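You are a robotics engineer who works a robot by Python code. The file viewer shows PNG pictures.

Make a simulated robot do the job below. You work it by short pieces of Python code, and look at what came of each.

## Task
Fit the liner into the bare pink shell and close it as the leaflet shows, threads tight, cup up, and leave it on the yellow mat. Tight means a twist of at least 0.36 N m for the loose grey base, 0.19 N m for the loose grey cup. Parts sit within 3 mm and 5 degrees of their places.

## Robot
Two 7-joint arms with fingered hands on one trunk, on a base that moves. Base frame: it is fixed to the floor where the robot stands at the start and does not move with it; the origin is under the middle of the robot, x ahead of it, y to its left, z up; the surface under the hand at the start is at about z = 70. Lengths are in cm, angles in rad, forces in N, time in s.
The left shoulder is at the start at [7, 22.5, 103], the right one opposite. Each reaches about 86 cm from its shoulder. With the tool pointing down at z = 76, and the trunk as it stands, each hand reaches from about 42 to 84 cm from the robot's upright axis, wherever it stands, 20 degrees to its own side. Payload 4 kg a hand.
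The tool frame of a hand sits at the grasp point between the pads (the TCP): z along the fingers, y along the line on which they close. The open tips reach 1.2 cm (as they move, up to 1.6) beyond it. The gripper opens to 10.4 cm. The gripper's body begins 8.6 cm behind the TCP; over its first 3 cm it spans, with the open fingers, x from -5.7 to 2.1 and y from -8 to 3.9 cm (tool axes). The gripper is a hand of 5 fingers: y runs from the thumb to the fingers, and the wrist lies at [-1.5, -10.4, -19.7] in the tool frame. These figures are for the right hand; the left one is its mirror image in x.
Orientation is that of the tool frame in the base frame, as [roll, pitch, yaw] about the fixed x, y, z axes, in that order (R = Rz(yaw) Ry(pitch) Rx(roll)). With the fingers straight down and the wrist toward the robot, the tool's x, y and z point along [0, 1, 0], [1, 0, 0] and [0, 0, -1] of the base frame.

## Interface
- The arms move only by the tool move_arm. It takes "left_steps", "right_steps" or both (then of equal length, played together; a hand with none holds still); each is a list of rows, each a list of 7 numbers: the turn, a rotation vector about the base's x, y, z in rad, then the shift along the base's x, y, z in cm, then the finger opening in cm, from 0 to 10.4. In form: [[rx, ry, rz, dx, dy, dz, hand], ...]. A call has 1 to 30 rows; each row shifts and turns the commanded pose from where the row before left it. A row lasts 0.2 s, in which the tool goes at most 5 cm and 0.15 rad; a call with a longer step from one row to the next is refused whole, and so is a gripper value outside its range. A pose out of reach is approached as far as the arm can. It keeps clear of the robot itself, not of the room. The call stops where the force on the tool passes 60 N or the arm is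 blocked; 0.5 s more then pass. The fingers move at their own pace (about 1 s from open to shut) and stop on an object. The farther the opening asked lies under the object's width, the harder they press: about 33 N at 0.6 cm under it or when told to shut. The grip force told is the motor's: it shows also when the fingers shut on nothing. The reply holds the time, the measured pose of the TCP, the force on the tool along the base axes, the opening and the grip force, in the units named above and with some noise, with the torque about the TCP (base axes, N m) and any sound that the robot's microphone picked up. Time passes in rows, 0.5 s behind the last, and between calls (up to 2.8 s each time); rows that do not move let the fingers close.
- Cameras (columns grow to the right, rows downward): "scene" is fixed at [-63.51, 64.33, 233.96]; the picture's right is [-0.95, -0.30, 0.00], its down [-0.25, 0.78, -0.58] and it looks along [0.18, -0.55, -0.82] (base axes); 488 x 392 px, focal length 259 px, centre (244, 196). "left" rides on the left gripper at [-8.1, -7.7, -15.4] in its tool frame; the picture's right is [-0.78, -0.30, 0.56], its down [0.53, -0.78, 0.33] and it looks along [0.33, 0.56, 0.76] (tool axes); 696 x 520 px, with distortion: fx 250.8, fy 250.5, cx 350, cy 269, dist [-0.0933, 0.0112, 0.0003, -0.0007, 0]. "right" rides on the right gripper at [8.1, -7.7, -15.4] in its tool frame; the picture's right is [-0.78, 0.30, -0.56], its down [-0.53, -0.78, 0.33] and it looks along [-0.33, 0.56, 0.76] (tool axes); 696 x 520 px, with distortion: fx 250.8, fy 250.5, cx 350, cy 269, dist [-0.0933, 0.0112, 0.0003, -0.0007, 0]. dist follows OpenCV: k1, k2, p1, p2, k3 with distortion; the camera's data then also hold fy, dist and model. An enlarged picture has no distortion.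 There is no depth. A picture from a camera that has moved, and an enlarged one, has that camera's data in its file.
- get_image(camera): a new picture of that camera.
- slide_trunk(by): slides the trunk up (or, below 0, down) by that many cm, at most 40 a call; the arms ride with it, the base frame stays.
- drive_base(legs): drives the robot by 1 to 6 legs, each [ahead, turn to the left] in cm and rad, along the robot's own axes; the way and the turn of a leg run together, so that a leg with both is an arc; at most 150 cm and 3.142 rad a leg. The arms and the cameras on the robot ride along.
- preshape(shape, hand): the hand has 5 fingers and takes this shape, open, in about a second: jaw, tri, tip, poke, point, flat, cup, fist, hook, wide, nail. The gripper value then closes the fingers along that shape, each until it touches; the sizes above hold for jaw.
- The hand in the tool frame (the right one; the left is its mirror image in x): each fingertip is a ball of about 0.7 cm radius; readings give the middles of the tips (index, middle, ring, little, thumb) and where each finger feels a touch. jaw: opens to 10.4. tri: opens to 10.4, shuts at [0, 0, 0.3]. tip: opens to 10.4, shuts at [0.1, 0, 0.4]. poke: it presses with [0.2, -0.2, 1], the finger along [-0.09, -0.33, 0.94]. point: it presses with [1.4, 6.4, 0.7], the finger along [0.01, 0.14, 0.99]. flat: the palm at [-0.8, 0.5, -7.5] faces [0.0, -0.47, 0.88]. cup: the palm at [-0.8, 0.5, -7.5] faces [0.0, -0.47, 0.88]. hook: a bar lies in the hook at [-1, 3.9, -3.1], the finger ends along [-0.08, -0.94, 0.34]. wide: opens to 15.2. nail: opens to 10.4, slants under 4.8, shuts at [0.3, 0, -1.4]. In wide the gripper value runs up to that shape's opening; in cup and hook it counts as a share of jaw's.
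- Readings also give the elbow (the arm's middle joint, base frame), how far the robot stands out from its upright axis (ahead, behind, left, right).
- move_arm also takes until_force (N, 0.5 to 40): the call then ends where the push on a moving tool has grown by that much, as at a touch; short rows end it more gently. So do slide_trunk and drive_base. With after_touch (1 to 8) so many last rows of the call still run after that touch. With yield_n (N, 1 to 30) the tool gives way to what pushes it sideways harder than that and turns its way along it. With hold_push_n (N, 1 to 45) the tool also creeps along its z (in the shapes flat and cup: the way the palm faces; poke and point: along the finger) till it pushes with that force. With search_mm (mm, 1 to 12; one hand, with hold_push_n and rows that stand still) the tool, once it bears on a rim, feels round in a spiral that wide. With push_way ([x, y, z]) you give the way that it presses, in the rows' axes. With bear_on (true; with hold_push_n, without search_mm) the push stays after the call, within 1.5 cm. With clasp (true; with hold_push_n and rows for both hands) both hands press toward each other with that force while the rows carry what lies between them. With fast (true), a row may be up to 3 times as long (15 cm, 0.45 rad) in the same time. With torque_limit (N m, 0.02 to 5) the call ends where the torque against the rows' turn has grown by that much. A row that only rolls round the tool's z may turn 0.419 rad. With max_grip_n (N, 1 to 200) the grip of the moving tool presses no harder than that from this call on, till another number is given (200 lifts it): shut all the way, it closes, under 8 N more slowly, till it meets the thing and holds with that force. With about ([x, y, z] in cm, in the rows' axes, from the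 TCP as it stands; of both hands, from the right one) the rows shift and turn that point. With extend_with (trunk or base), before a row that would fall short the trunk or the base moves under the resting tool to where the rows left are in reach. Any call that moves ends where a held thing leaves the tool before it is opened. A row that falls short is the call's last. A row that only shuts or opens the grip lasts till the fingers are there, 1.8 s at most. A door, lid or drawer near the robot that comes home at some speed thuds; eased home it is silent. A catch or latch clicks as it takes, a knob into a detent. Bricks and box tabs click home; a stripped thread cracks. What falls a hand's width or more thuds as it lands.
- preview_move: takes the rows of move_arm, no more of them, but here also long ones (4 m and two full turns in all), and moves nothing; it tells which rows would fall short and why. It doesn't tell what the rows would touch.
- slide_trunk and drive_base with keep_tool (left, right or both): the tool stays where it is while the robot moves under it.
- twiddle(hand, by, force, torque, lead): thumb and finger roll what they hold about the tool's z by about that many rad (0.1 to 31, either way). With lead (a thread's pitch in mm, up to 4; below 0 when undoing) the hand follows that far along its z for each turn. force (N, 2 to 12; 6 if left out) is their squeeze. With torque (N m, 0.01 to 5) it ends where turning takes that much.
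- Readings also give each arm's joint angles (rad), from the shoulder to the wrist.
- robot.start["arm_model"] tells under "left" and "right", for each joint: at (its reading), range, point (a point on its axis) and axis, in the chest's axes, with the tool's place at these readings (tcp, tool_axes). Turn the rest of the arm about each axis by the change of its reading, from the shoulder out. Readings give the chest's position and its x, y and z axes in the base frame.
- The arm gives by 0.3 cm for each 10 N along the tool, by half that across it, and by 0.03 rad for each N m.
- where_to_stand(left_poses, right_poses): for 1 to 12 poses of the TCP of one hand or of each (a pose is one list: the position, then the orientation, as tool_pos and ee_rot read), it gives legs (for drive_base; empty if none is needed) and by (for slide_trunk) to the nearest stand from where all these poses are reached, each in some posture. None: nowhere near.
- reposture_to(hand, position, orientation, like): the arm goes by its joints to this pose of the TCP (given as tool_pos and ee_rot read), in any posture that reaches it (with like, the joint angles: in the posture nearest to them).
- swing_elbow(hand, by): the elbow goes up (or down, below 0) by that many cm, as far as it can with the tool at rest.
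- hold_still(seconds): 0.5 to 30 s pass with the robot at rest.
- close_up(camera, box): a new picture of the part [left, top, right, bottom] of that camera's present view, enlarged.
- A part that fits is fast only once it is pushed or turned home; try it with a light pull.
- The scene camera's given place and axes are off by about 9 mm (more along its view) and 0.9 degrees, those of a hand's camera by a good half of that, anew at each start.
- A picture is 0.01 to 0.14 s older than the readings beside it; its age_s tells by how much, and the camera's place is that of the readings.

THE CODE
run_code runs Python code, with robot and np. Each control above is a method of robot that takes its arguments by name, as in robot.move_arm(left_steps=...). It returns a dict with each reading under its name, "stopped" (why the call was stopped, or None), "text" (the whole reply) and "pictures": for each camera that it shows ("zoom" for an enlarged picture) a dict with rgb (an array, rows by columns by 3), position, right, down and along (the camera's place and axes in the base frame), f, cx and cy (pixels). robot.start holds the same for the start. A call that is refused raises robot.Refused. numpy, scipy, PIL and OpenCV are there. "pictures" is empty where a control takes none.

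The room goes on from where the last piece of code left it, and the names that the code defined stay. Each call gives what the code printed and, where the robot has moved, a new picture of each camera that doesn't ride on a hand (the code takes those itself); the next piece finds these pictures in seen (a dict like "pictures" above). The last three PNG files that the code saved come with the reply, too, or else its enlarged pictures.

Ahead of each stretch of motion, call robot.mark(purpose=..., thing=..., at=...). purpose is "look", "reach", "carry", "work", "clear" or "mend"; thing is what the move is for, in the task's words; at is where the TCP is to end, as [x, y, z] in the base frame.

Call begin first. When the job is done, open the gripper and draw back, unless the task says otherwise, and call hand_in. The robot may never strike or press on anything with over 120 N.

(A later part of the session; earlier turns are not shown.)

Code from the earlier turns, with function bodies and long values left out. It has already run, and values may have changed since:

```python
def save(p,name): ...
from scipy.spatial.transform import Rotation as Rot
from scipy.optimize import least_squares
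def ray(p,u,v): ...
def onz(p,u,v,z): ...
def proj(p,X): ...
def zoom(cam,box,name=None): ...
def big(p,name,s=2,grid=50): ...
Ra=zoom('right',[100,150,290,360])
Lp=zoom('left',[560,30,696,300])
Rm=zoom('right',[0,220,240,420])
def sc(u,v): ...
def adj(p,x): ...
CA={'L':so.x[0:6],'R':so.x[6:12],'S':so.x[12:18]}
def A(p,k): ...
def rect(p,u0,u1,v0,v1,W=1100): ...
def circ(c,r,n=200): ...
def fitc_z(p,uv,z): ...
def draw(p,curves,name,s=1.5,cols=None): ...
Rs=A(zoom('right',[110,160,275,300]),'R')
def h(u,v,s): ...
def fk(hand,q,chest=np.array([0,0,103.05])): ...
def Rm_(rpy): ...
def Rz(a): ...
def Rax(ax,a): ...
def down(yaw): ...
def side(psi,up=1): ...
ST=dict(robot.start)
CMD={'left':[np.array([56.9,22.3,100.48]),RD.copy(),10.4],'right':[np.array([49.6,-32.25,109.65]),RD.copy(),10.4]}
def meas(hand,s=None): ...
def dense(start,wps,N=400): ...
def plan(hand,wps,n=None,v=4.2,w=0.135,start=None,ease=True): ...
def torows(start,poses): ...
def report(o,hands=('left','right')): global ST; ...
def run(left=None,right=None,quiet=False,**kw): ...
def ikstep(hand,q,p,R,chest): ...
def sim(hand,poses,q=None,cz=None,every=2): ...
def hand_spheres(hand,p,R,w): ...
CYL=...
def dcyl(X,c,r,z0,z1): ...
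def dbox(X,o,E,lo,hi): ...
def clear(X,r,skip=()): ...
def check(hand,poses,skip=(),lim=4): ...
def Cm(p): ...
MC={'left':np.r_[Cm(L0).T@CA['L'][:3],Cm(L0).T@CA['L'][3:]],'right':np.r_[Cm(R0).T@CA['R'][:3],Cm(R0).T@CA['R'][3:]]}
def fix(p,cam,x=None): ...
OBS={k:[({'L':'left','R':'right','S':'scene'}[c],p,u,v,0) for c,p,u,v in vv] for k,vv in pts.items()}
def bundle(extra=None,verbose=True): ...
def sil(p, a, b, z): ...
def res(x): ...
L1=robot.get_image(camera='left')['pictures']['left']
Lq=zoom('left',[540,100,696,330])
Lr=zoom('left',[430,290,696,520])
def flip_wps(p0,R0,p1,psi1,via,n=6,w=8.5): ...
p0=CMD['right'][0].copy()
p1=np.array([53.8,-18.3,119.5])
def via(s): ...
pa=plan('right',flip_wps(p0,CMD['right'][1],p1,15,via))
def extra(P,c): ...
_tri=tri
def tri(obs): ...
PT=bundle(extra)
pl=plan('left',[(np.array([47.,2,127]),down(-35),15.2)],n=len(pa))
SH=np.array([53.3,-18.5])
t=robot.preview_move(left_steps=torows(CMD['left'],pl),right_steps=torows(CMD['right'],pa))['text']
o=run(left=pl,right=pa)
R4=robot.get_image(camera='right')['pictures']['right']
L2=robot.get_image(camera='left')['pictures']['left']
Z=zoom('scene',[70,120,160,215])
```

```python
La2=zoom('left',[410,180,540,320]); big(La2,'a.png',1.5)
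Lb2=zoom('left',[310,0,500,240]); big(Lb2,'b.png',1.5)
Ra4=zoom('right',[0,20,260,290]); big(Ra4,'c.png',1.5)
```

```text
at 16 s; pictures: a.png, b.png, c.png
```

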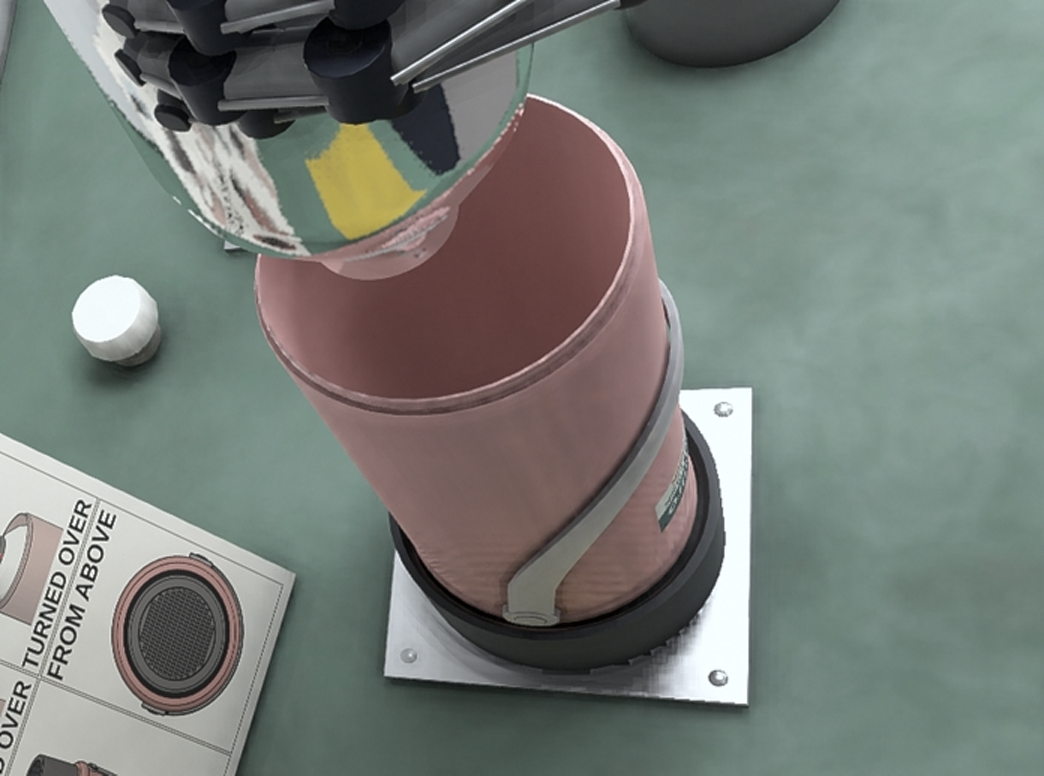

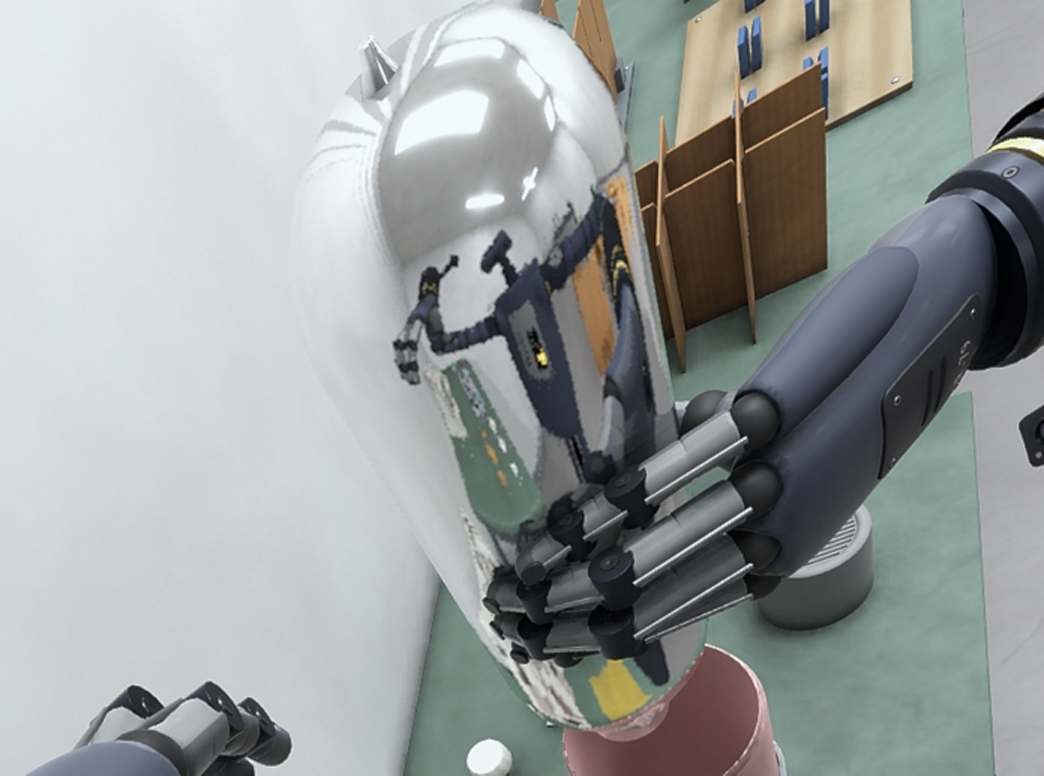

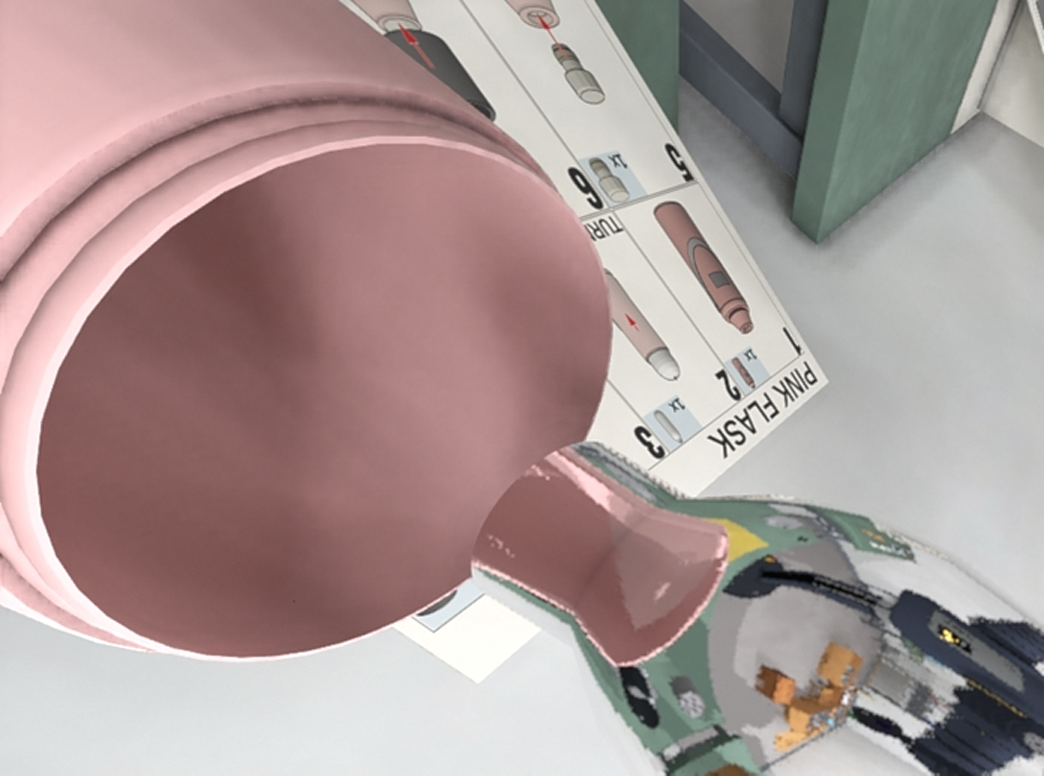

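```python
OBS['plateFLscrew'].append(('left',La2,*sc(408,655),2))
OBS['plateNLscrew'].append(('left',La2,*sc(717,677),2))
OBS['plateNRscrew'].append(('left',La2,*sc(723,408),2))
OBS['stopper'].append(('left',La2,*sc(110,309),2))
OBS['leafBR'].append(('left',La2,*sc(297,573),2))
OBS['leafTR'].append(('right',Ra4,*sc(478,682),4)) if False else None
PT=bundle(extra,verbose=False); print({k:(v[:3],np.degrees(v[3:])) for k,v in MC.items()})
print('nest centre',np.mean([PT[k] for k in('plateFLscrew','plateNLscrew','plateNRscrew','plateFRscrew')],axis=0),PT['stopper'])
def circ3(c,r,a,n=720):
    a=np.asarray(a,float)/np.linalg.norm(a); u=np.cross(a,[0,1,0.01]);u/=np.linalg.norm(u);v=np.cross(a,u); t=np.linspace(0,2*np.pi,n)[:,None]
    return np.asarray(c)+r*(np.cos(t)*u+np.sin(t)*v)
def cdist(p,uv,c,r,a=(0,0,1)):
    """signed distance (cm, across the view) of pixel rays from a 3D circle"""
    C=circ3(c,r,a,360); out=[]
    for u,v in uv:
        o,d=ray(p,u,v); Q=C-o; rng=Q@d; E=Q/rng[:,None]-d; i=np.argmin((E[:-1]**2).sum(1))
        t=E[i+1]-E[i-1 if i>0 else -2]; n=np.cross(t,d); n/=np.linalg.norm(n); out.append((E[i]@n)*rng[i])
    return out
def S_(L,s=1.5): return [h(u,v,s) for u,v in L]
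rimR=(fix(Ra4,'right'),S_([(38,470),(48,395),(85,320),(170,225),(280,162),(400,143),(490,160),(560,205),(608,310),(598,400),(400,617),(330,646),(250,656),(160,643),(90,595),(50,530)]))
rimL=(fix(La2,'left'),S_([(545,101),(595,130),(625,175),(630,225),(612,280),(560,345),(490,384),(410,399),(345,390),(295,361),(265,315),(260,275)]))
rimR0=(Rs,S_([(151,330),(165,265),(230,170),(330,110),(480,86),(620,105),(760,165),(870,265),(929,420),(900,530),(800,625),(600,668),(420,628),(280,550),(180,440)]))
def res(x): return np.concatenate([cdist(p,uv,x[:3],x[3]) for p,uv in(rimR,rimL,rimR0)])
so=least_squares(res,[53.3,-18.5,101.7,5.6],diff_step=1e-4); print('rim',so.x,np.round(so.fun,2))
RIM=so.x.copy()
Zs=fix(Z,'scene')
pip=tri([(fix(Lb2,'left'),*sc(369,42)),(Zs,*h(260,97,2))]); print('pip',pip)
neckR=(fix(Ra4,'right'),S_([(473,565),(480,530),(505,490),(540,460),(575,443)]))
neckL=(fix(La2,'left'),S_([(325,264),(350,276),(385,279),(420,266),(445,241),(457,212)]))
neckS=(Zs,S_([(405,428),(418,438),(440,436),(458,425),(465,412)],2))
def res(x): return np.concatenate([cdist(p,uv,x[:3],2.2) for p,uv in(neckR,neckL)]+[np.array(cdist(*neckS,x[:3],2.2))*0.3])
so=least_squares(res,[53.3,-18.5,104.5],diff_step=1e-4); print('neck',so.x,np.round(so.fun,2)); neck=so.x
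silp=[(fix(Lb2,'left'),sc(632,165)),(fix(Lb2,'left'),sc(672,385)),(fix(Lb2,'left'),sc(440,572)),(fix(Lb2,'left'),sc(350,428)),(fix(La2,'left'),sc(45,0)),(fix(La2,'left'),sc(110,105)),(fix(La2,'left'),sc(534,50)),
 (fix(R4,'right'),sc(440,290)),(fix(R4,'right'),sc(535,352)),(fix(R4,'right'),sc(600,628)),(fix(R4,'right'),sc(340,497))]
def res(x):
    b=np.array([x[0],x[1],neck[2]]); t=np.array([x[2],x[3],pip[0][2]]); a=(t-b)/np.linalg.norm(t-b); out=[]
    for p,uv in silp:
        o,d=ray(p,*uv); n=np.cross(d,a); n/=np.linalg.norm(n); out.append((abs((o-b)@n)-x[4])/0.1)
    return out+list((b-neck)[:2]/0.15)+list((t-pip[0])[:2]/0.4)
so=least_squares(res,[53.3,-18.5,53.3,-18.5,5]); print('axis',so.x,np.round(so.fun,1)); AXL=so.x
```

```text
{'left': (array([-0.19, -0.28,  0.03]), array([-0.28, -0.34,  0.  ])), 'right': (array([ 0.04,  0.18, -0.01]), array([-0.47, -0.05,  0.1 ])), 'scene': (array([ 0.01, -0.18,  0.38]), array([ 0.49,  0.7 , -0.08]))}
nest centre [ 53.32 -18.63  70.48] [ 81.12 -21.71  75.35]
rim [ 53.34 -18.66 102.07   5.64] [-0.   -0.03 -0.06 -0.09 -0.12 -0.2  -0.28 -0.28 -0.1  -0.02  0.12  0.22  0.22  0.22  0.09  0.02 -0.08 -0.03  0.01  0.01 -0.    0.07  0.07  0.07  0.1   0.09
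  0.03 -0.07  0.17  0.12  0.05 -0.   -0.12 -0.19 -0.23 -0.25 -0.13 -0.01  0.1   0.1   0.02  0.06  0.16]
pip (array([ 53.79, -19.53, 135.98]), [0.05, 0.05])
neck [ 54.14 -18.05 104.33] [ 0.13  0.06 -0.   -0.09 -0.17  0.02 -0.    0.08  0.1   0.05  0.03  0.03 -0.05 -0.07 -0.04  0.02]
axis [ 54.43 -18.09  53.59 -19.38   5.09] [ 0.7  1.5  0.2  0.9  0.7  0.5  0.4 -3.1 -0.3  0.1 -1.5  2.  -0.3 -0.5  0.4]
at 16 s; pictures: none, as the robot has not moved
```

```python
OBS['leafTR'].append(('right',Ra4,*sc(478,682),4))
OBS['leafTL']=[('right',Ra4,*sc(829,382),4),('left',L1,*sc(523.5,437),1),('left',L2,*sc(434.5,609),2)]
CIR={'rim':{'x0':[53.3,-18.6,101.9,5.6],'obs':[('right',Ra4,rimR[1],4),('left',La2,rimL[1],2)]}}
Rs_raw=adj(Rs,np.r_[-CA['R'][:3],-CA['R'][3:]])
CIR['rim']['obs'].append(('right',Rs_raw,rimR0[1],0))
def bundle2(verbose=True):
    names=list(OBS); views=sorted({(c,k) for n in names for c,p,u,v,k in OBS[n] if c!='scene'}|{(c,k) for n in CIR for c,p,uv,k in CIR[n]['obs'] if c!='scene'}); cams=['left','right','scene']
    nv=len(views); cn=list(CIR); o3=18+6*nv; o4=o3+3*len(names)
    def res(x):
        c={k:x[6*i:6*i+6] for i,k in enumerate(cams)}; vv={k:x[18+6*i:24+6*i] for i,k in enumerate(views)}
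        P={n:x[o3+3*i:o3+3+3*i] for i,n in enumerate(names)}; out=[]
        for n in names:
            for cam,p,u,v,k in OBS[n]:
                xx=c[cam]+(vv[(cam,k)] if cam!='scene' else 0)
                out+=list((proj(fix(p,cam,xx),P[n])[0]-[u,v])/p['f']/(max(0.0012,0.6/p['f']) if n not in('linertop','stopper') else 0.003))
        for i,n in enumerate(cn):
            y=x[o4+4*i:o4+4*i+4]
            for cam,p,uv,k in CIR[n]['obs']:
                xx=c[cam]+(vv[(cam,k)] if cam!='scene' else 0); q=fix(p,cam,xx)
                sg=max(0.04,0.002*np.linalg.norm(q['position']-y[:3]))
                for u,v in uv:
                    o,d=ray(q,u,v); X=o+d*(y[2]-o[2])/d[2]; e=X[:2]-y[:2]; rr=np.linalg.norm(e); t=np.array([-e[1],e[0],0])/rr
                    nn=np.cross(t,d); nn/=np.linalg.norm(nn); out.append((rr-y[3])*abs(nn[:2]@e/rr)/sg)
        for k,sp,sr in(('left',0.3,0.005),('right',0.3,0.005),('scene',0.7,0.012)):
            out+=list(c[k][:3]/sp)+list(c[k][3:]/sr)
        for k in views: out+=list(vv[k][:3]/0.1)+list(vv[k][3:]/0.0015)
        scr=[n for n in names if 'screw' in n]
        out+=[(P[n][2]-P[scr[0]][2])/0.04 for n in scr[1:]]
        out+=[(P['matFR'][2]-P['matFL'][2])/0.05,(P['plateFLscrew'][2]-P['matFR'][2]-0.3)/0.2,(P['matFR'][2]-70.1)/0.7]
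        out+=extra(P,c)
        return np.array(out)
    x0=np.r_[MC['left'],MC['right'],MC['scene'],np.zeros(6*nv),np.concatenate([PT[n] if n in PT else tri([(fix(p,c),u,v) for c,p,u,v,k in OBS[n]])[0] for n in names]),np.concatenate([CIR[n]['x0'] for n in cn])]
    so=least_squares(res,x0,loss='soft_l1',max_nfev=15)
    for i,k in enumerate(cams):
        MC[k]=so.x[6*i:6*i+6]; print(k,MC[k][:3],np.degrees(MC[k][3:]))
    for i,n in enumerate(names): PT[n]=so.x[o3+3*i:o3+3+3*i]
    for i,n in enumerate(cn): CIR[n]['x0']=so.x[o4+4*i:o4+4*i+4]; print(n,CIR[n]['x0'])
    print('nest centre',np.mean([PT[k] for k in('plateFLscrew','plateNLscrew','plateNRscrew','plateFRscrew')],axis=0))
    if verbose: print('chi',np.round(so.fun,1))
    return {k:so.x[18+6*i:24+6*i] for i,k in enumerate(views)}
VV=bundle2()
y=CIR['rim']['x0']
draw(fix(Ra4,'right',MC['right']+VV[('right',4)]),[circ(y[:3],y[3])],'a.png')
draw(fix(La2,'left',MC['left']+VV[('left',2)]),[circ(y[:3],y[3])],'b.png')
```

```text
left [-0.19 -0.28  0.03] [-0.27 -0.35 -0.01]
right [ 0.04  0.13 -0.03] [-0.45 -0.04  0.17]
scene [ 0.01 -0.18  0.38] [ 0.48  0.7  -0.08]
rim [ 53.36 -18.62 101.97   5.63]
nest centre [ 53.32 -18.63  70.48]
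chi [-0.3  0.  -0.9  1.   0.7 -0.2  0.2 -1.   0.2  0.3 -0.3  0.  -0.2 -0.2  0.3 -0.   0.3 -0.8 -0.4 -0.4  0.5 -0.3 -0.5 -0.7 -1.3  0.   0.3  0.3  0.5 -0.2 -0.2
  0.   0.8 -0.7  0.6  0.5  0.2 -0.3  0.1  0.1 -0.4  0.3  0.1  0.1  0.9 -0.5 -0.6 -0.4  0.3  0.8 -0.5  0.3 -0.1 -0.8 -0.3  0.7 -0.2  0.8  2.6  3.1  0.2 -0.3
  1.   0.6 -0.5  0.1  0.1  0.1  0.1  0.1  0.1  0.3  0.4  1.  -0.1  1.2 -0.5 -0.3 -0.   0.6  0.4 -0.1 -0.2  0.2  0.1  0.5  0.5 -0.6  0.3  0.2 -1.9  4.  -0.6
  0.1  0.2 -0.9 -0.  -0.1 -0.5 -0.5 -0.5 -1.5 -2.2 -1.6  0.1  0.3  0.1  1.8  1.5  2.   0.3 -0.1  0.4  0.7  0.9  0.5 -0.   0.3  0.1 -0.1  0.2  0.3 -0.  -0.7
  1.2  0.8  0.7  0.8 -0.2 -0.8 -0.8 -0.8  1.   1.8  2.1  0.  -2.5 -2.   0.3 -0.6 -0.9  0.1 -0.9 -1.2 -0.   0.1  0.4 -0.1 -1.6 -0.1  0.6  0.  -0.3  0.5  0.7
  1.  -0.1 -0.  -0.1 -0.1  0.3 -0.2 -0.4  0.   0.   0.1 -0.6 -0.3  0.8 -0.  -0.   0.   0.   0.3 -0.3 -0.1  0.1  0.  -1.  -0.3 -0.5  0.1  0.   0.1 -0.3  0.2
 -0.4  0.  -0.6 -0.3  1.   0.   3.6 -0.5  0.2 -0.   0.3  0.2 -0.1  0.   0.1  0.1 -0.2  0.2  0.2  0.3]
at 16 s; pictures: a.png, b.png
```

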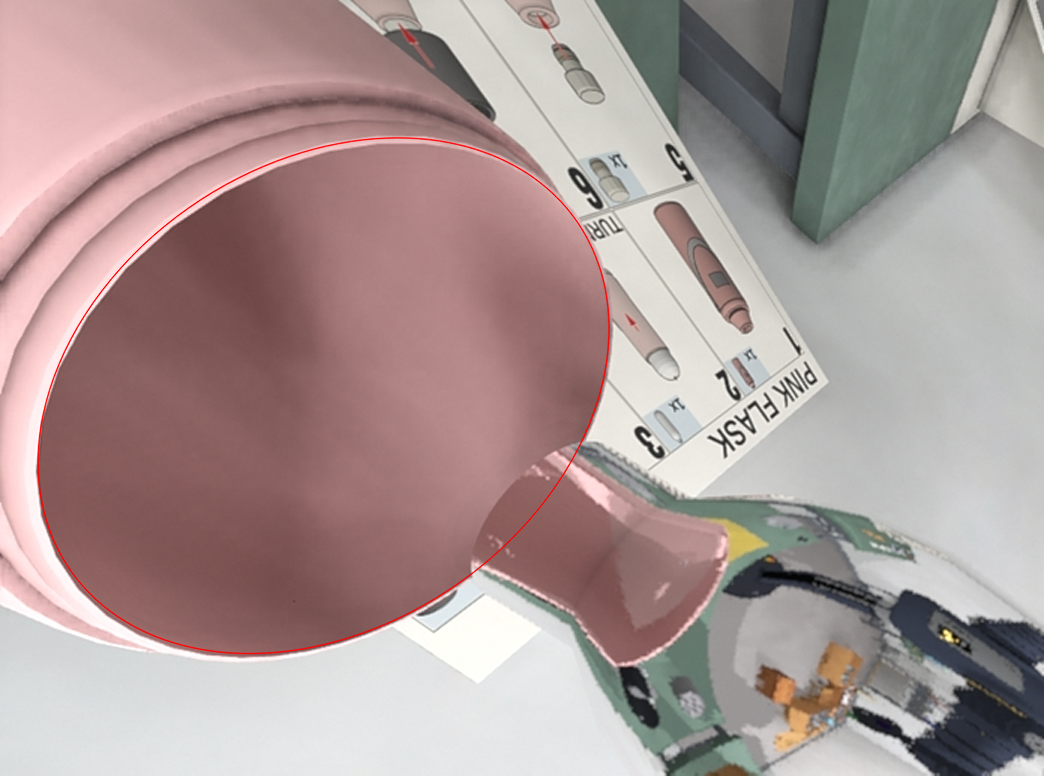

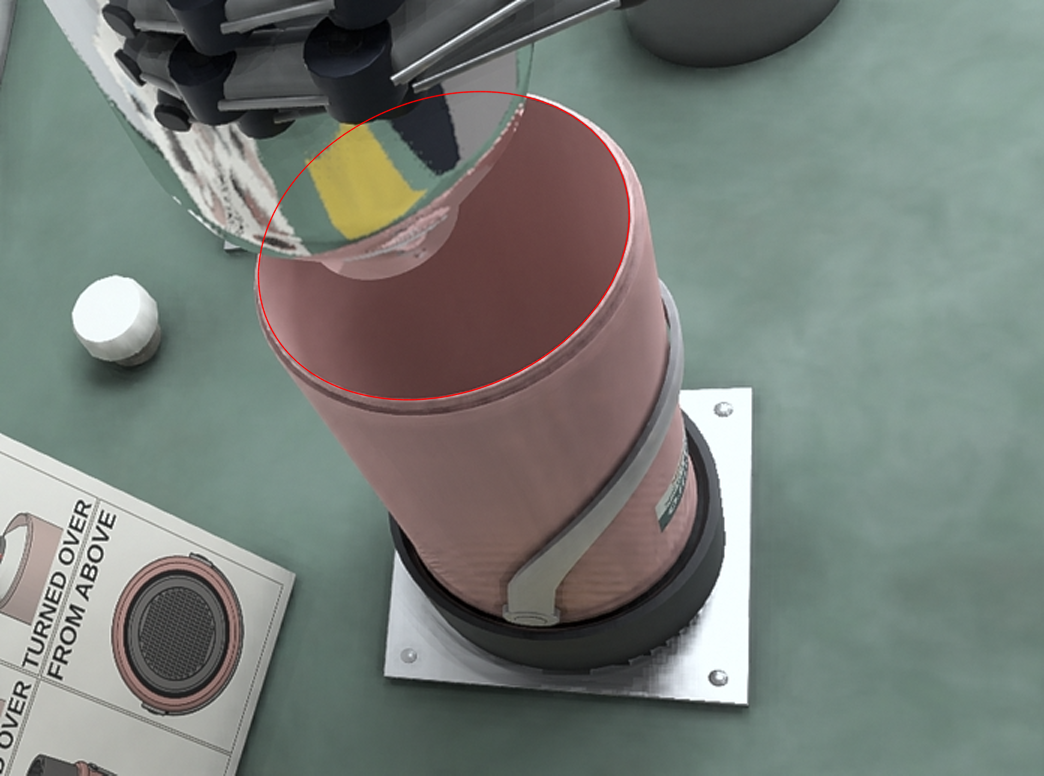

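```python
SH=np.array([53.35,-18.62]); ZR=101.95; CYL['shell'][0]=SH; CYL['nest'][0]=SH
fR=lambda p: fix(p,'right',MC['right']+VV[('right',4)]); fL=lambda p: fix(p,'left',MC['left']+VV[('left',2)])
Zs=fix(Z,'scene')
pip=tri([(fL(Lb2),*sc(369,42)),(Zs,*h(260,97,2))]); print('pip',pip)
neckR=(fR(Ra4),neckR[1]); neckL=(fL(La2),neckL[1]); neckS=(Zs,neckS[1])
def res(x): return np.concatenate([cdist(p,uv,x[:3],x[3]) for p,uv in(neckR,neckL)]+[np.array(cdist(*neckS,x[:3],x[3]))*0.3,[(x[3]-2.2)*0.5]])
so=least_squares(res,[53.3,-18.5,104.5,2.2],diff_step=1e-4); print('neck',so.x,np.round(so.fun,2)); neck=so.x[:3]
Rb4=zoom('right',[180,160,500,450]); 
def linerprof(b,t,r=5.07):
    a=(t-b)/np.linalg.norm(t-b); return a
def silh(p,b,t,r):
    a=(t-b)/np.linalg.norm(t-b); o=np.asarray(p['position']); w=(b-o)-((b-o)@a)*a; D=np.linalg.norm(w); w/=D; n=np.cross(a,w); s=r/D
    return [np.linspace(b+a*6,t-a*4,20)+r*(sg*n*np.sqrt(1-s*s)-w*s) for sg in(1,-1)]
b=neck; t=pip[0]
draw(fR(Rb4),silh(fR(Rb4),b,t,5.07),'a.png'); draw(fL(Lb2),silh(fL(Lb2),b,t,5.07)+[circ3(b,2.2,t-b)],'b.png'); draw(Zs,silh(Zs,b,t,5.07)+[circ3(b,2.2,t-b),circ([*SH,ZR],5.6)],'c.png',2)
```

```text
pip (array([ 53.78, -19.52, 135.99]), [0.04, 0.04])
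neck [ 54.17 -18.11 104.27   2.24] [ 0.01  0.03  0.02 -0.02 -0.06 -0.   -0.03  0.05  0.07  0.01 -0.02  0.03 -0.05 -0.08 -0.06  0.    0.02]
at 16 s; pictures: a.png, b.png, c.png
```

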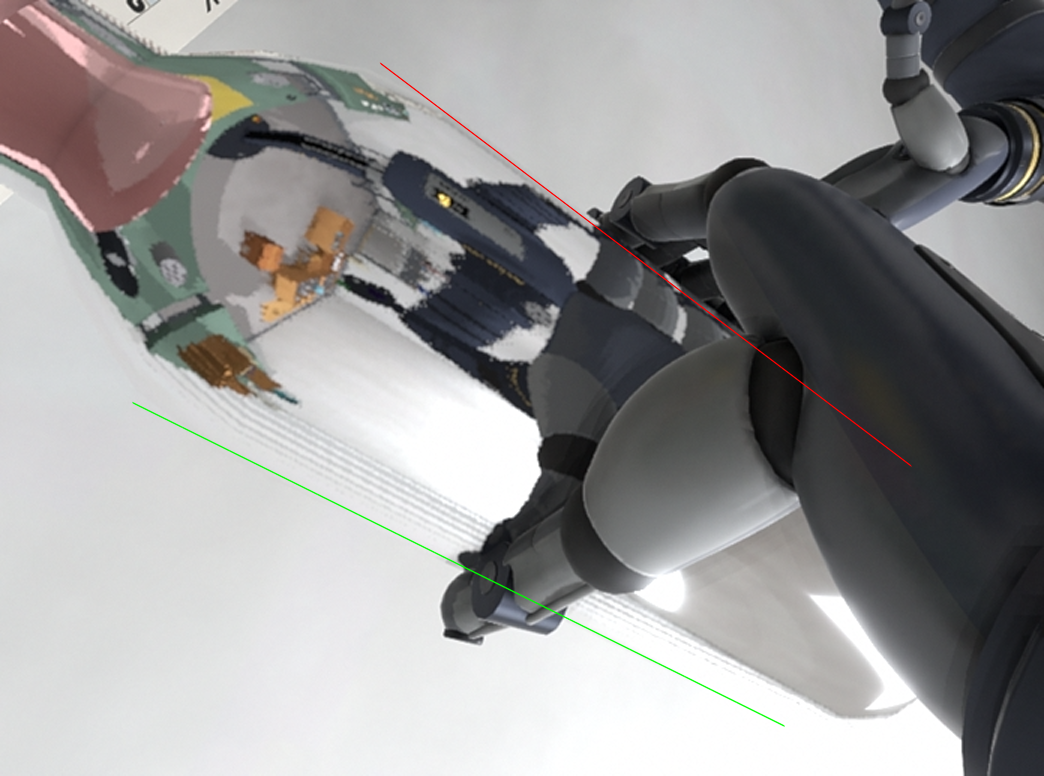

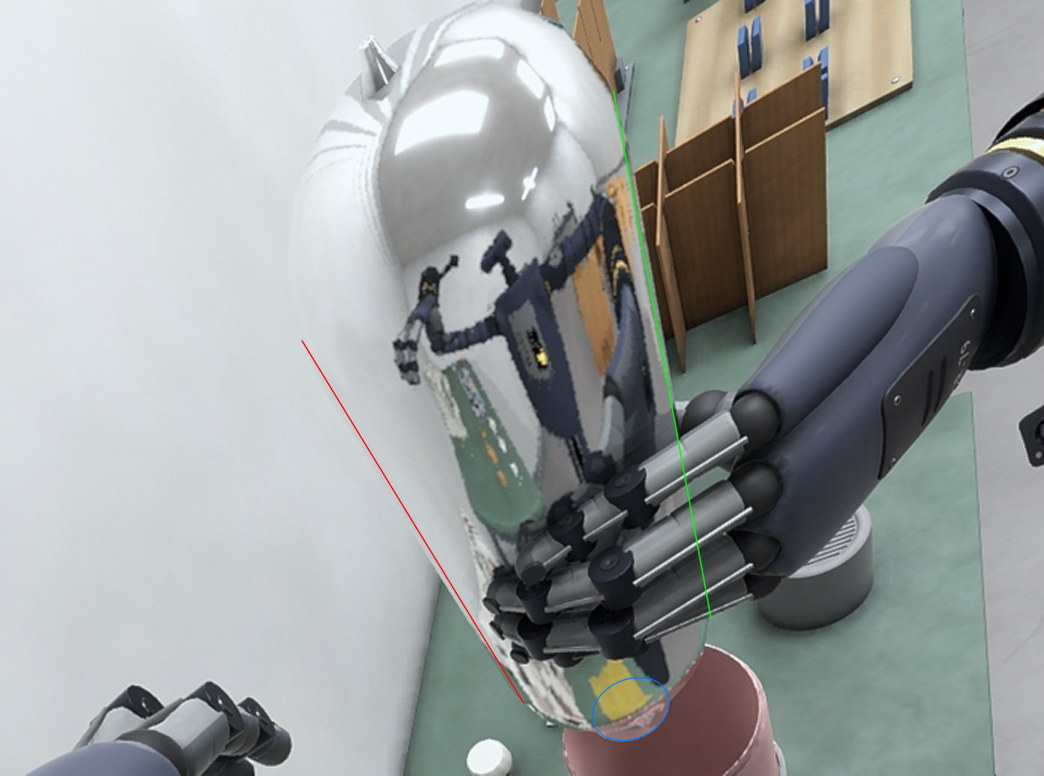

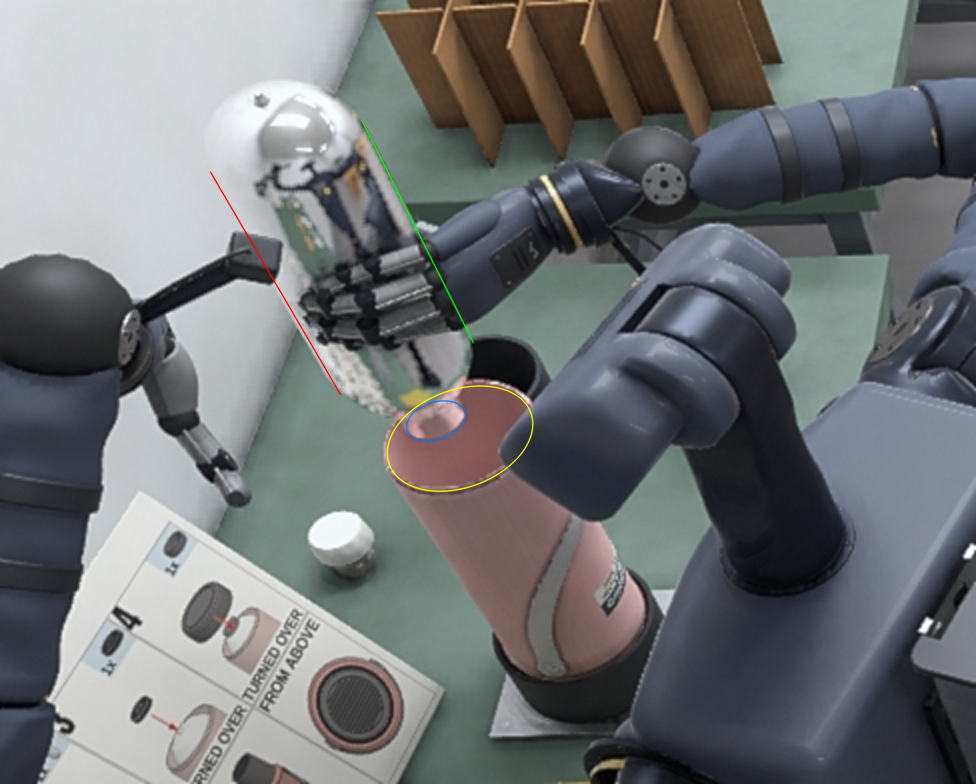

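```python
b=np.array([54.17,-18.11,104.27]); t=np.array([53.72,-19.3,136.0]); a=(t-b)/np.linalg.norm(t-b)
rv=np.cross(a,[0,0,1]); dR=Rot.from_rotvec(rv/np.linalg.norm(rv)*np.arcsin(np.linalg.norm(rv))).as_matrix()
p0,Rr0=CMD['right'][0].copy(),CMD['right'][1].copy()
c0=b+a*(p0[2]-b[2])/a[2]
pA=np.r_[SH,116.5]+dR@(p0-c0); pB=np.r_[SH,105.3]+dR@(p0-c0); Rr1=dR@Rr0
print(c0,pA,pB)
pr=plan('right',[(pA,Rr1,8.5),(pB,Rr1,8.5)],v=1.7)
YL=-38; RL=down(YL); offL=-RL[:,0]*0.7
pl=[tuple(CMD['left'])]*3+plan('left',[(np.r_[SH+[-1.6,5],126.5]+offL,RL,15.2),(np.r_[SH,123.5]+offL,RL,15.2)],n=len(pr))
pr=pr+[pr[-1]]*3
for i,(l_,r_) in enumerate(zip(pl,pr)):
    X,rr=hand_spheres('left',*l_); top=136+r_[0][2]-p0[2]
    XR,rR=hand_spheres('right',*r_)
    print(i,l_[0],round(top,1),'L-liner %.1f'%(dcyl(X,SH,5.3,90,top)-rr).min(),'L-R %.1f'%(np.linalg.norm(X[:,None]-XR[None],axis=2)-rr[:,None]-rR[None]).min())
sim('left',pl,every=6); 
print(robot.preview_move(left_steps=torows(CMD['left'],pl),right_steps=torows(CMD['right'],pr))['text'])
```

```text
[ 53.95 -18.68 119.5 ] [ 53.2  -18.24 116.49] [ 53.2  -18.24 105.29]
0 [ 47.   2. 127.] 135.3 L-liner 9.1 L-R 9.8
1 [ 47.   2. 127.] 134.1 L-liner 9.1 L-R 10.4
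2 [ 47.   2. 127.] 132.6 L-liner 9.1 L-R 11.2
3 [ 47.26   0.93 127.  ] 131.0 L-liner 8.0 L-R 11.3
4 [ 47.75  -1.09 126.99] 129.5 L-liner 6.0 L-R 11.1
5 [ 48.35  -3.46 126.96] 128.0 L-liner 3.8 L-R 11.3
6 [ 48.97  -5.83 126.91] 126.4 L-liner 1.5 L-R 12.1
7 [ 49.61  -8.19 126.83] 124.9 L-liner 0.8 L-R 13.5
8 [ 50.27 -10.55 126.73] 123.4 L-liner 2.2 L-R 15.1
9 [ 50.94 -12.9  126.59] 122.3 L-liner 3.2 L-R 16.5
10 [ 51.63 -15.21 126.26] 121.8 L-liner 3.4 L-R 15.8
11 [ 52.28 -17.23 125.06] 121.8 L-liner 2.4 L-R 13.9
12 [ 52.7  -18.53 124.02] 121.8 L-liner 2.3 L-R 12.6
13 [ 52.92 -19.17 123.5 ] 121.8 L-liner 2.5 L-R 11.9
0 tcp [ 47.   2. 127.] q [ 1.8   0.4  -0.95  1.75  1.45 -1.76  0.73] elb [ 37.02  33.74 127.79] wr [ 39.3    9.22 146.72] e 0.000
6 tcp [ 48.97  -5.83 126.91] q [ 1.83  0.19 -1.02  1.55  1.37 -1.7   0.71] elb [ 38.41  26.96 128.99] wr [ 41.45   1.57 146.62] e 0.000
12 tcp [ 52.7  -18.53 124.02] q [ 1.85 -0.16 -1.12  1.12  1.26 -1.53  0.61] elb [ 37.84  15.56 129.36] wr [ 45.4  -10.91 143.74] e 0.000
13 tcp [ 52.92 -19.17 123.5 ] q [ 1.84 -0.17 -1.13  1.1   1.25 -1.52  0.61] elb [ 37.77  15.01 129.18] wr [ 45.61 -11.56 143.22] e 0.000
every row is in reach
left fingertips at the last pose, as now bent (base frame): [[58.9, -24.8, 124.9], [59.9, -23.4, 124.8], [61.1, -22.1, 125.2], [61.5, -20.3, 127.1], [46.1, -14.0, 125.0]]
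right fingertips at the last pose, as now bent (base frame): [[52.1, -13.1, 104.5], [52.2, -13.1, 106.2], [51.9, -13.1, 107.9], [50.2, -13.4, 109.4], [54.8, -24.0, 105.5]]
at 16 s; pictures: scene
```

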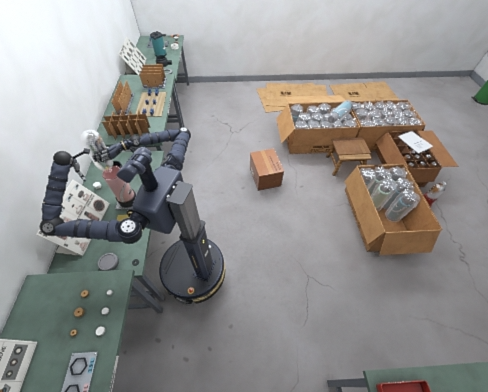

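```python
pl=[pl[0]]+pl
o=run(left=pl,right=pr)
L3_=robot.get_image(camera='left')['pictures']['left']; big(L3_,'a.png',1.5)
R5=robot.get_image(camera='right')['pictures']['right']; big(R5,'b.png',1.5)
Z=zoom('scene',[75,130,145,200]); big(Z,'c.png',2)
```

```text
t 20.4 stopped: None chest [0.1, -0.11, 120.03]
left pos [ 52.82 -19.28 123.51] err [-0.1  -0.11  0.01] roterr [-0.12  0.21  0.2 ] F [0.2, 0.6, 0.2] T [0.04, -0.05, -0.01] w 15.15 g 0.1
   q [1.974, -0.122, -1.354, 1.124, 1.484, -1.365, 0.656] elbow [36.62, 16.65, 133.21]
right pos [ 53.06 -18.14 105.33] err [-0.14  0.1   0.04] roterr [-0.01  0.08 -0.1 ] F [-0.1, 0.4, -3.8] T [0.01, -0.02, -0.04] w 9.79 g 28.4
   q [0.246, 1.147, -0.468, 2.15, -0.956, 0.22, 0.499] elbow [12.38, -52.4, 106.35]
   > right_touch: [[0.79, 4.7, -1.74], [-1.01, 4.75, 0.55], [-2.7, 4.61, 0.17], [-4.28, 4.49, -1.87], [0.26, -5.17, -1.35]]
   > left joints allow a turn about the tool's z of: [1.047, -0.698]
   > right joints allow a turn about the tool's z of: [2.094, -0.175]
at 20 s; pictures: scene, a.png, b.png, c.png
```

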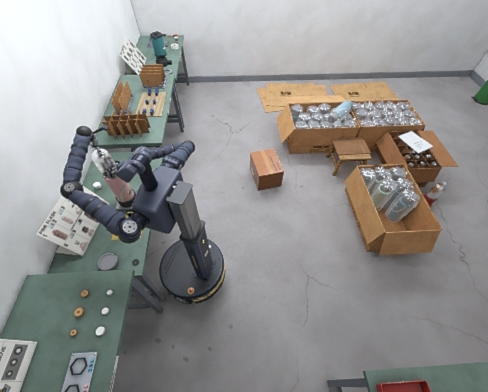

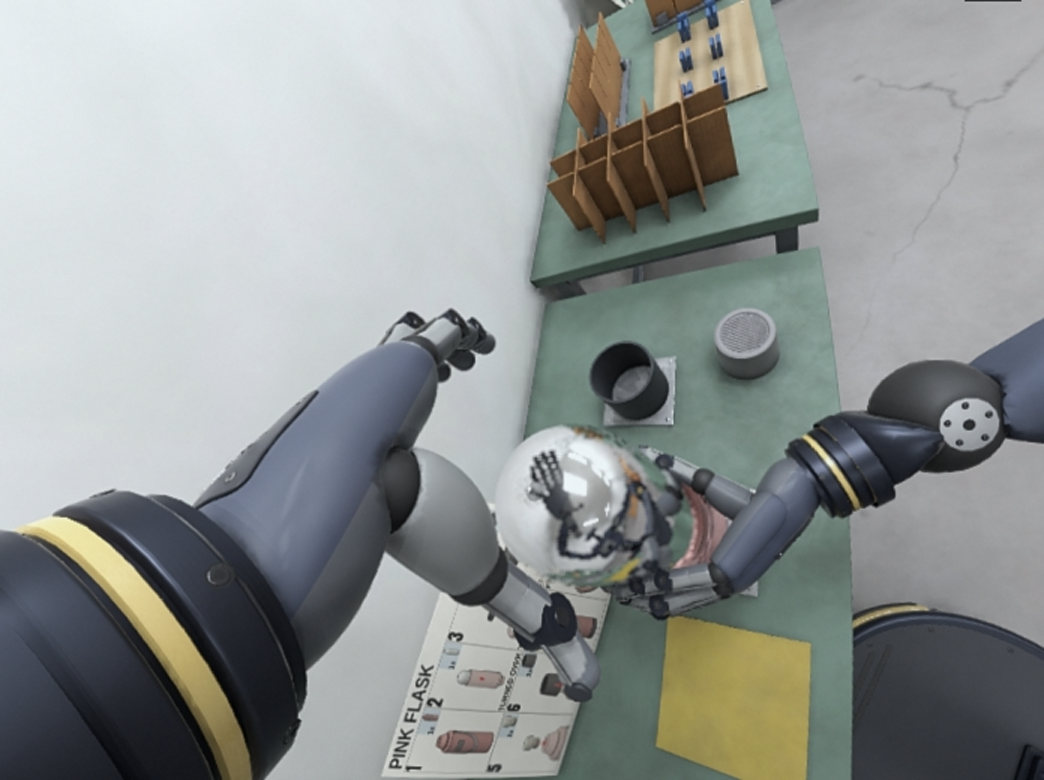

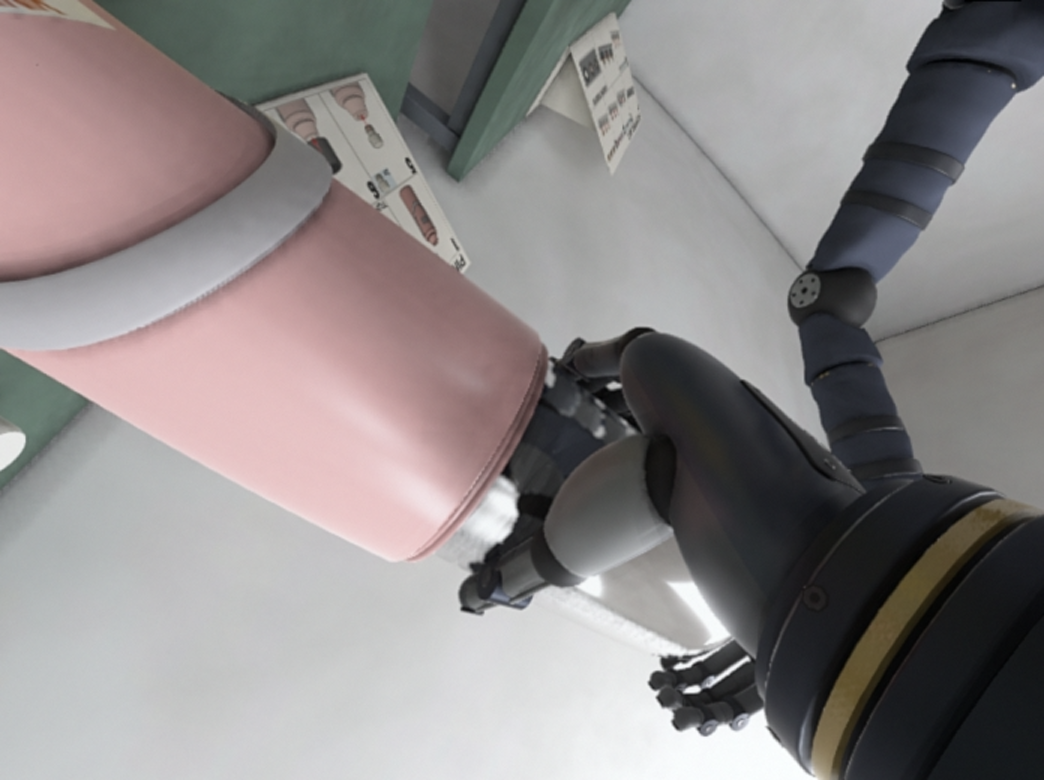

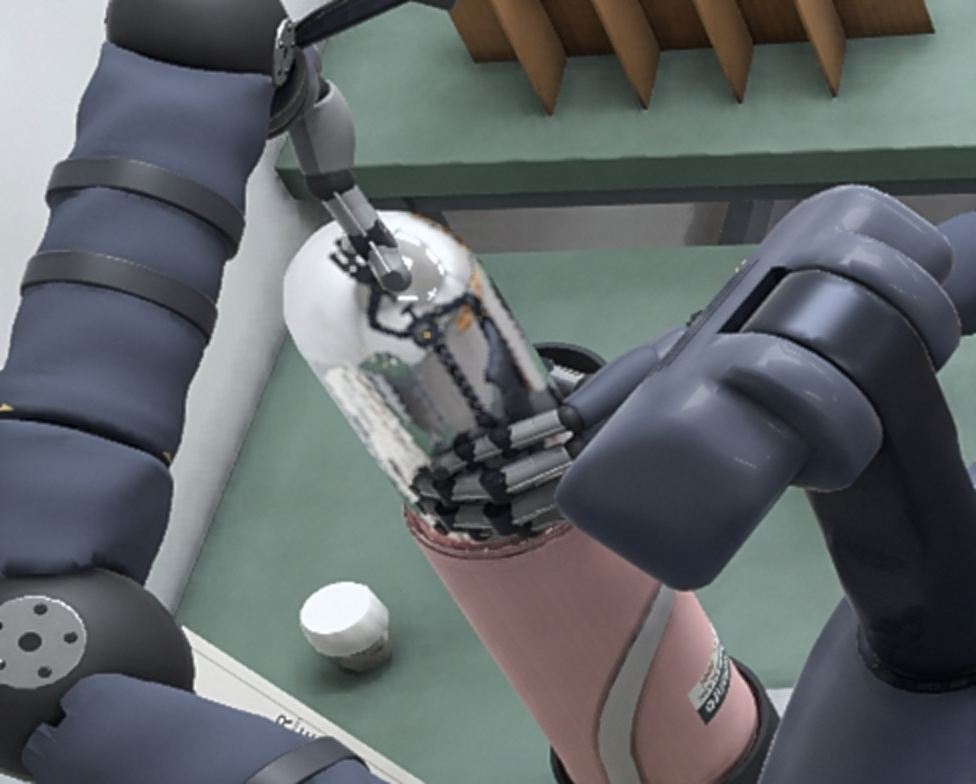

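```python
Ld=zoom('left',[310,260,470,410]); 
def dome(apex,a_,c,R=5.07):
    return [circ3(apex-a_*c*(1-np.sin(ph)),R*np.cos(ph),a_,100) for ph in np.radians([0,15,30,45,60,75])]
big(Ld,'a.png',1.5)
t=np.array([53.72,-19.4,136.0]); 
draw(fL(Lb2),dome(t-a*0.85,a,4.3),'b.png')
Lc=zoom('left',[455,195,545,275]); big(Lc,'c.png',1.5)
```

```text
at 20 s; pictures: a.png, b.png, c.png
```

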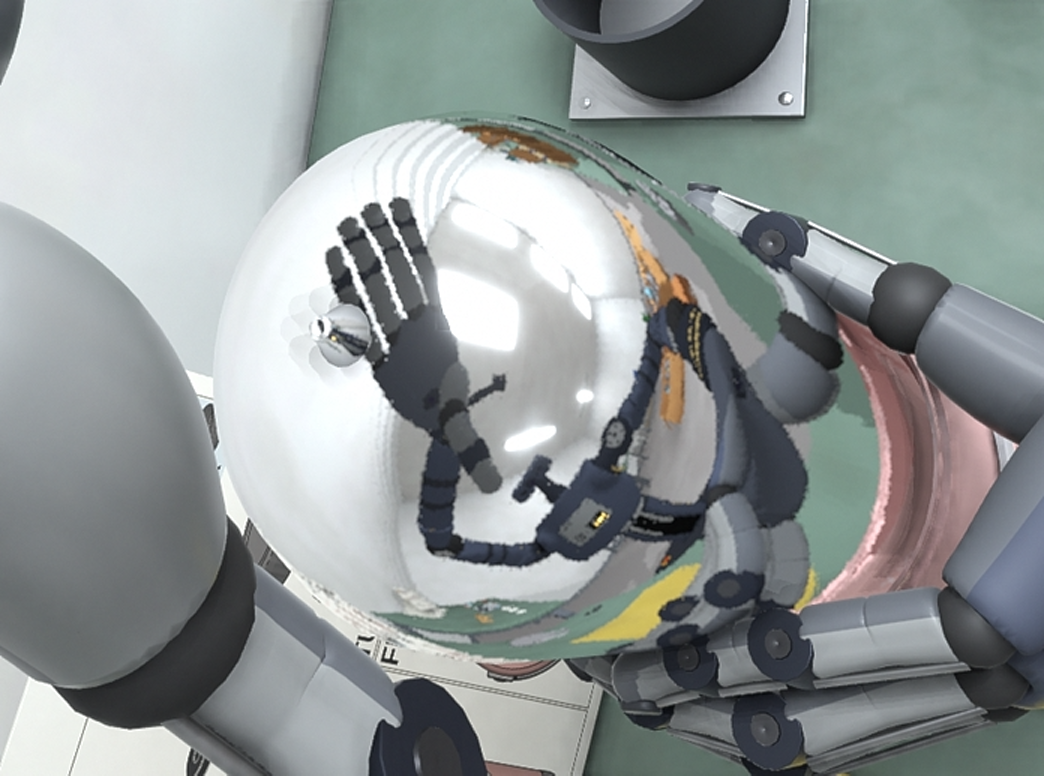

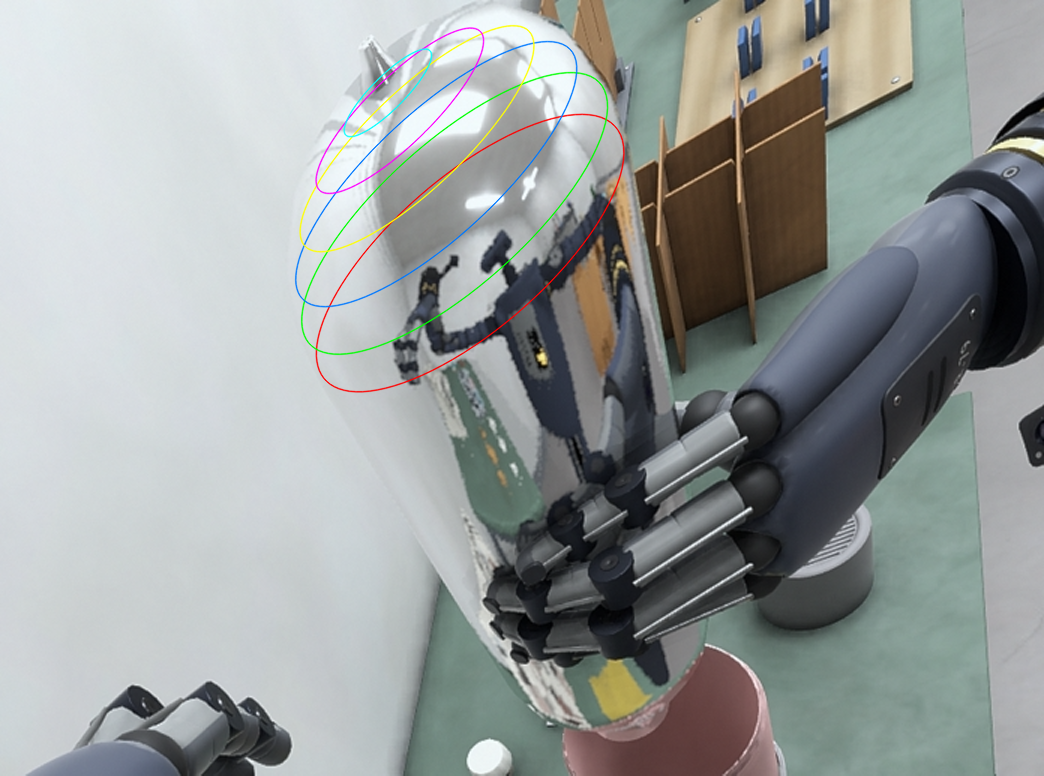

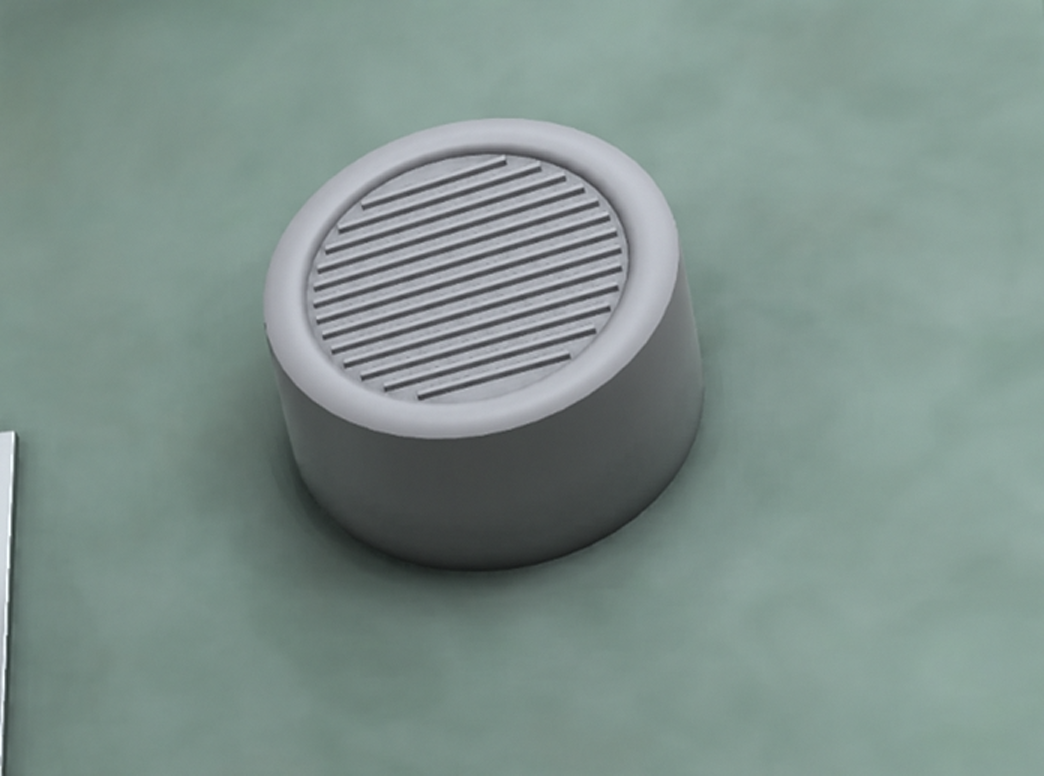

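```python
Ldf=fix(Ld,'left')
print('check screws',proj(Ldf,[PT['lplateFLscrew'],PT['lplateNLscrew']])*1.5+0.25)
s1=S_([(290,250),(297,195),(320,135),(345,92),(400,38),(440,14),(490,1),(540,10),(575,38),(603,80),(622,125),(298,310)])
s2=S_([(214,390),(222,310),(255,230),(310,167),(385,126),(470,112),(550,124),(225,470),(340,615),(420,652)])
def ell(p,uv,cen,a_,R,c):
    out=[]
    M=(np.eye(3)-np.outer(a_,a_))/R+np.outer(a_,a_)/c
    for u,v in uv:
        o,d=ray(p,u,v); o2=M@(o-cen); d2=M@d; d2/=np.linalg.norm(d2); out.append((np.linalg.norm(o2-(o2@d2)*d2)-1)*R)
    return out
dz=105.33-119.57
def res(x):
    c1=x[:3]; c2=np.r_[x[3:5],x[2]+dz]; R,c=x[5:7]; ez=np.array([0,0,1.])
    out=ell(fL(Lb2),s1,c1,a,R,c)+ell(Ldf,s2,c2,ez,R,c)
    for p,uv,X in((fL(Lb2),sc(369,42),c1+a*(c+x[7])),(fL(Lb2),sc(381,81),c1+a*c),(Zs,h(260,97,2),c1+a*(c+x[7])),(Ldf,sc(321,328),c2+ez*(c+x[7])),(Ldf,sc(343,336),c2+ez*c)):
        o,d=ray(p,*uv); e=(X-o)-((X-o)@d)*d; out+=list(e*(0.3 if p is Zs else 1))
    return out+[(R-5.07)*1.0]
so=least_squares(res,[53.7,-19.3,131,53.3,-18.6,5.07,4,0.8]); print(so.x,np.round(so.fun,2))
```

```text
check screws [[583.76 103.56]
 [785.57  99.73]]
[ 53.98 -19.52 131.23  53.82 -18.38   5.1    4.14   0.56] [-0.01  0.03  0.02  0.05  0.02  0.05  0.06  0.03 -0.06 -0.08  0.05 -0.09 -0.02 -0.01  0.01  0.01 -0.01 -0.    0.06  0.05 -0.01  0.05  0.02  0.01  0.02 -0.01
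 -0.09  0.2  -0.01 -0.03  0.01 -0.04  0.01 -0.02  0.03 -0.    0.02  0.03]
at 20 s; pictures: none, as the robot has not moved
```

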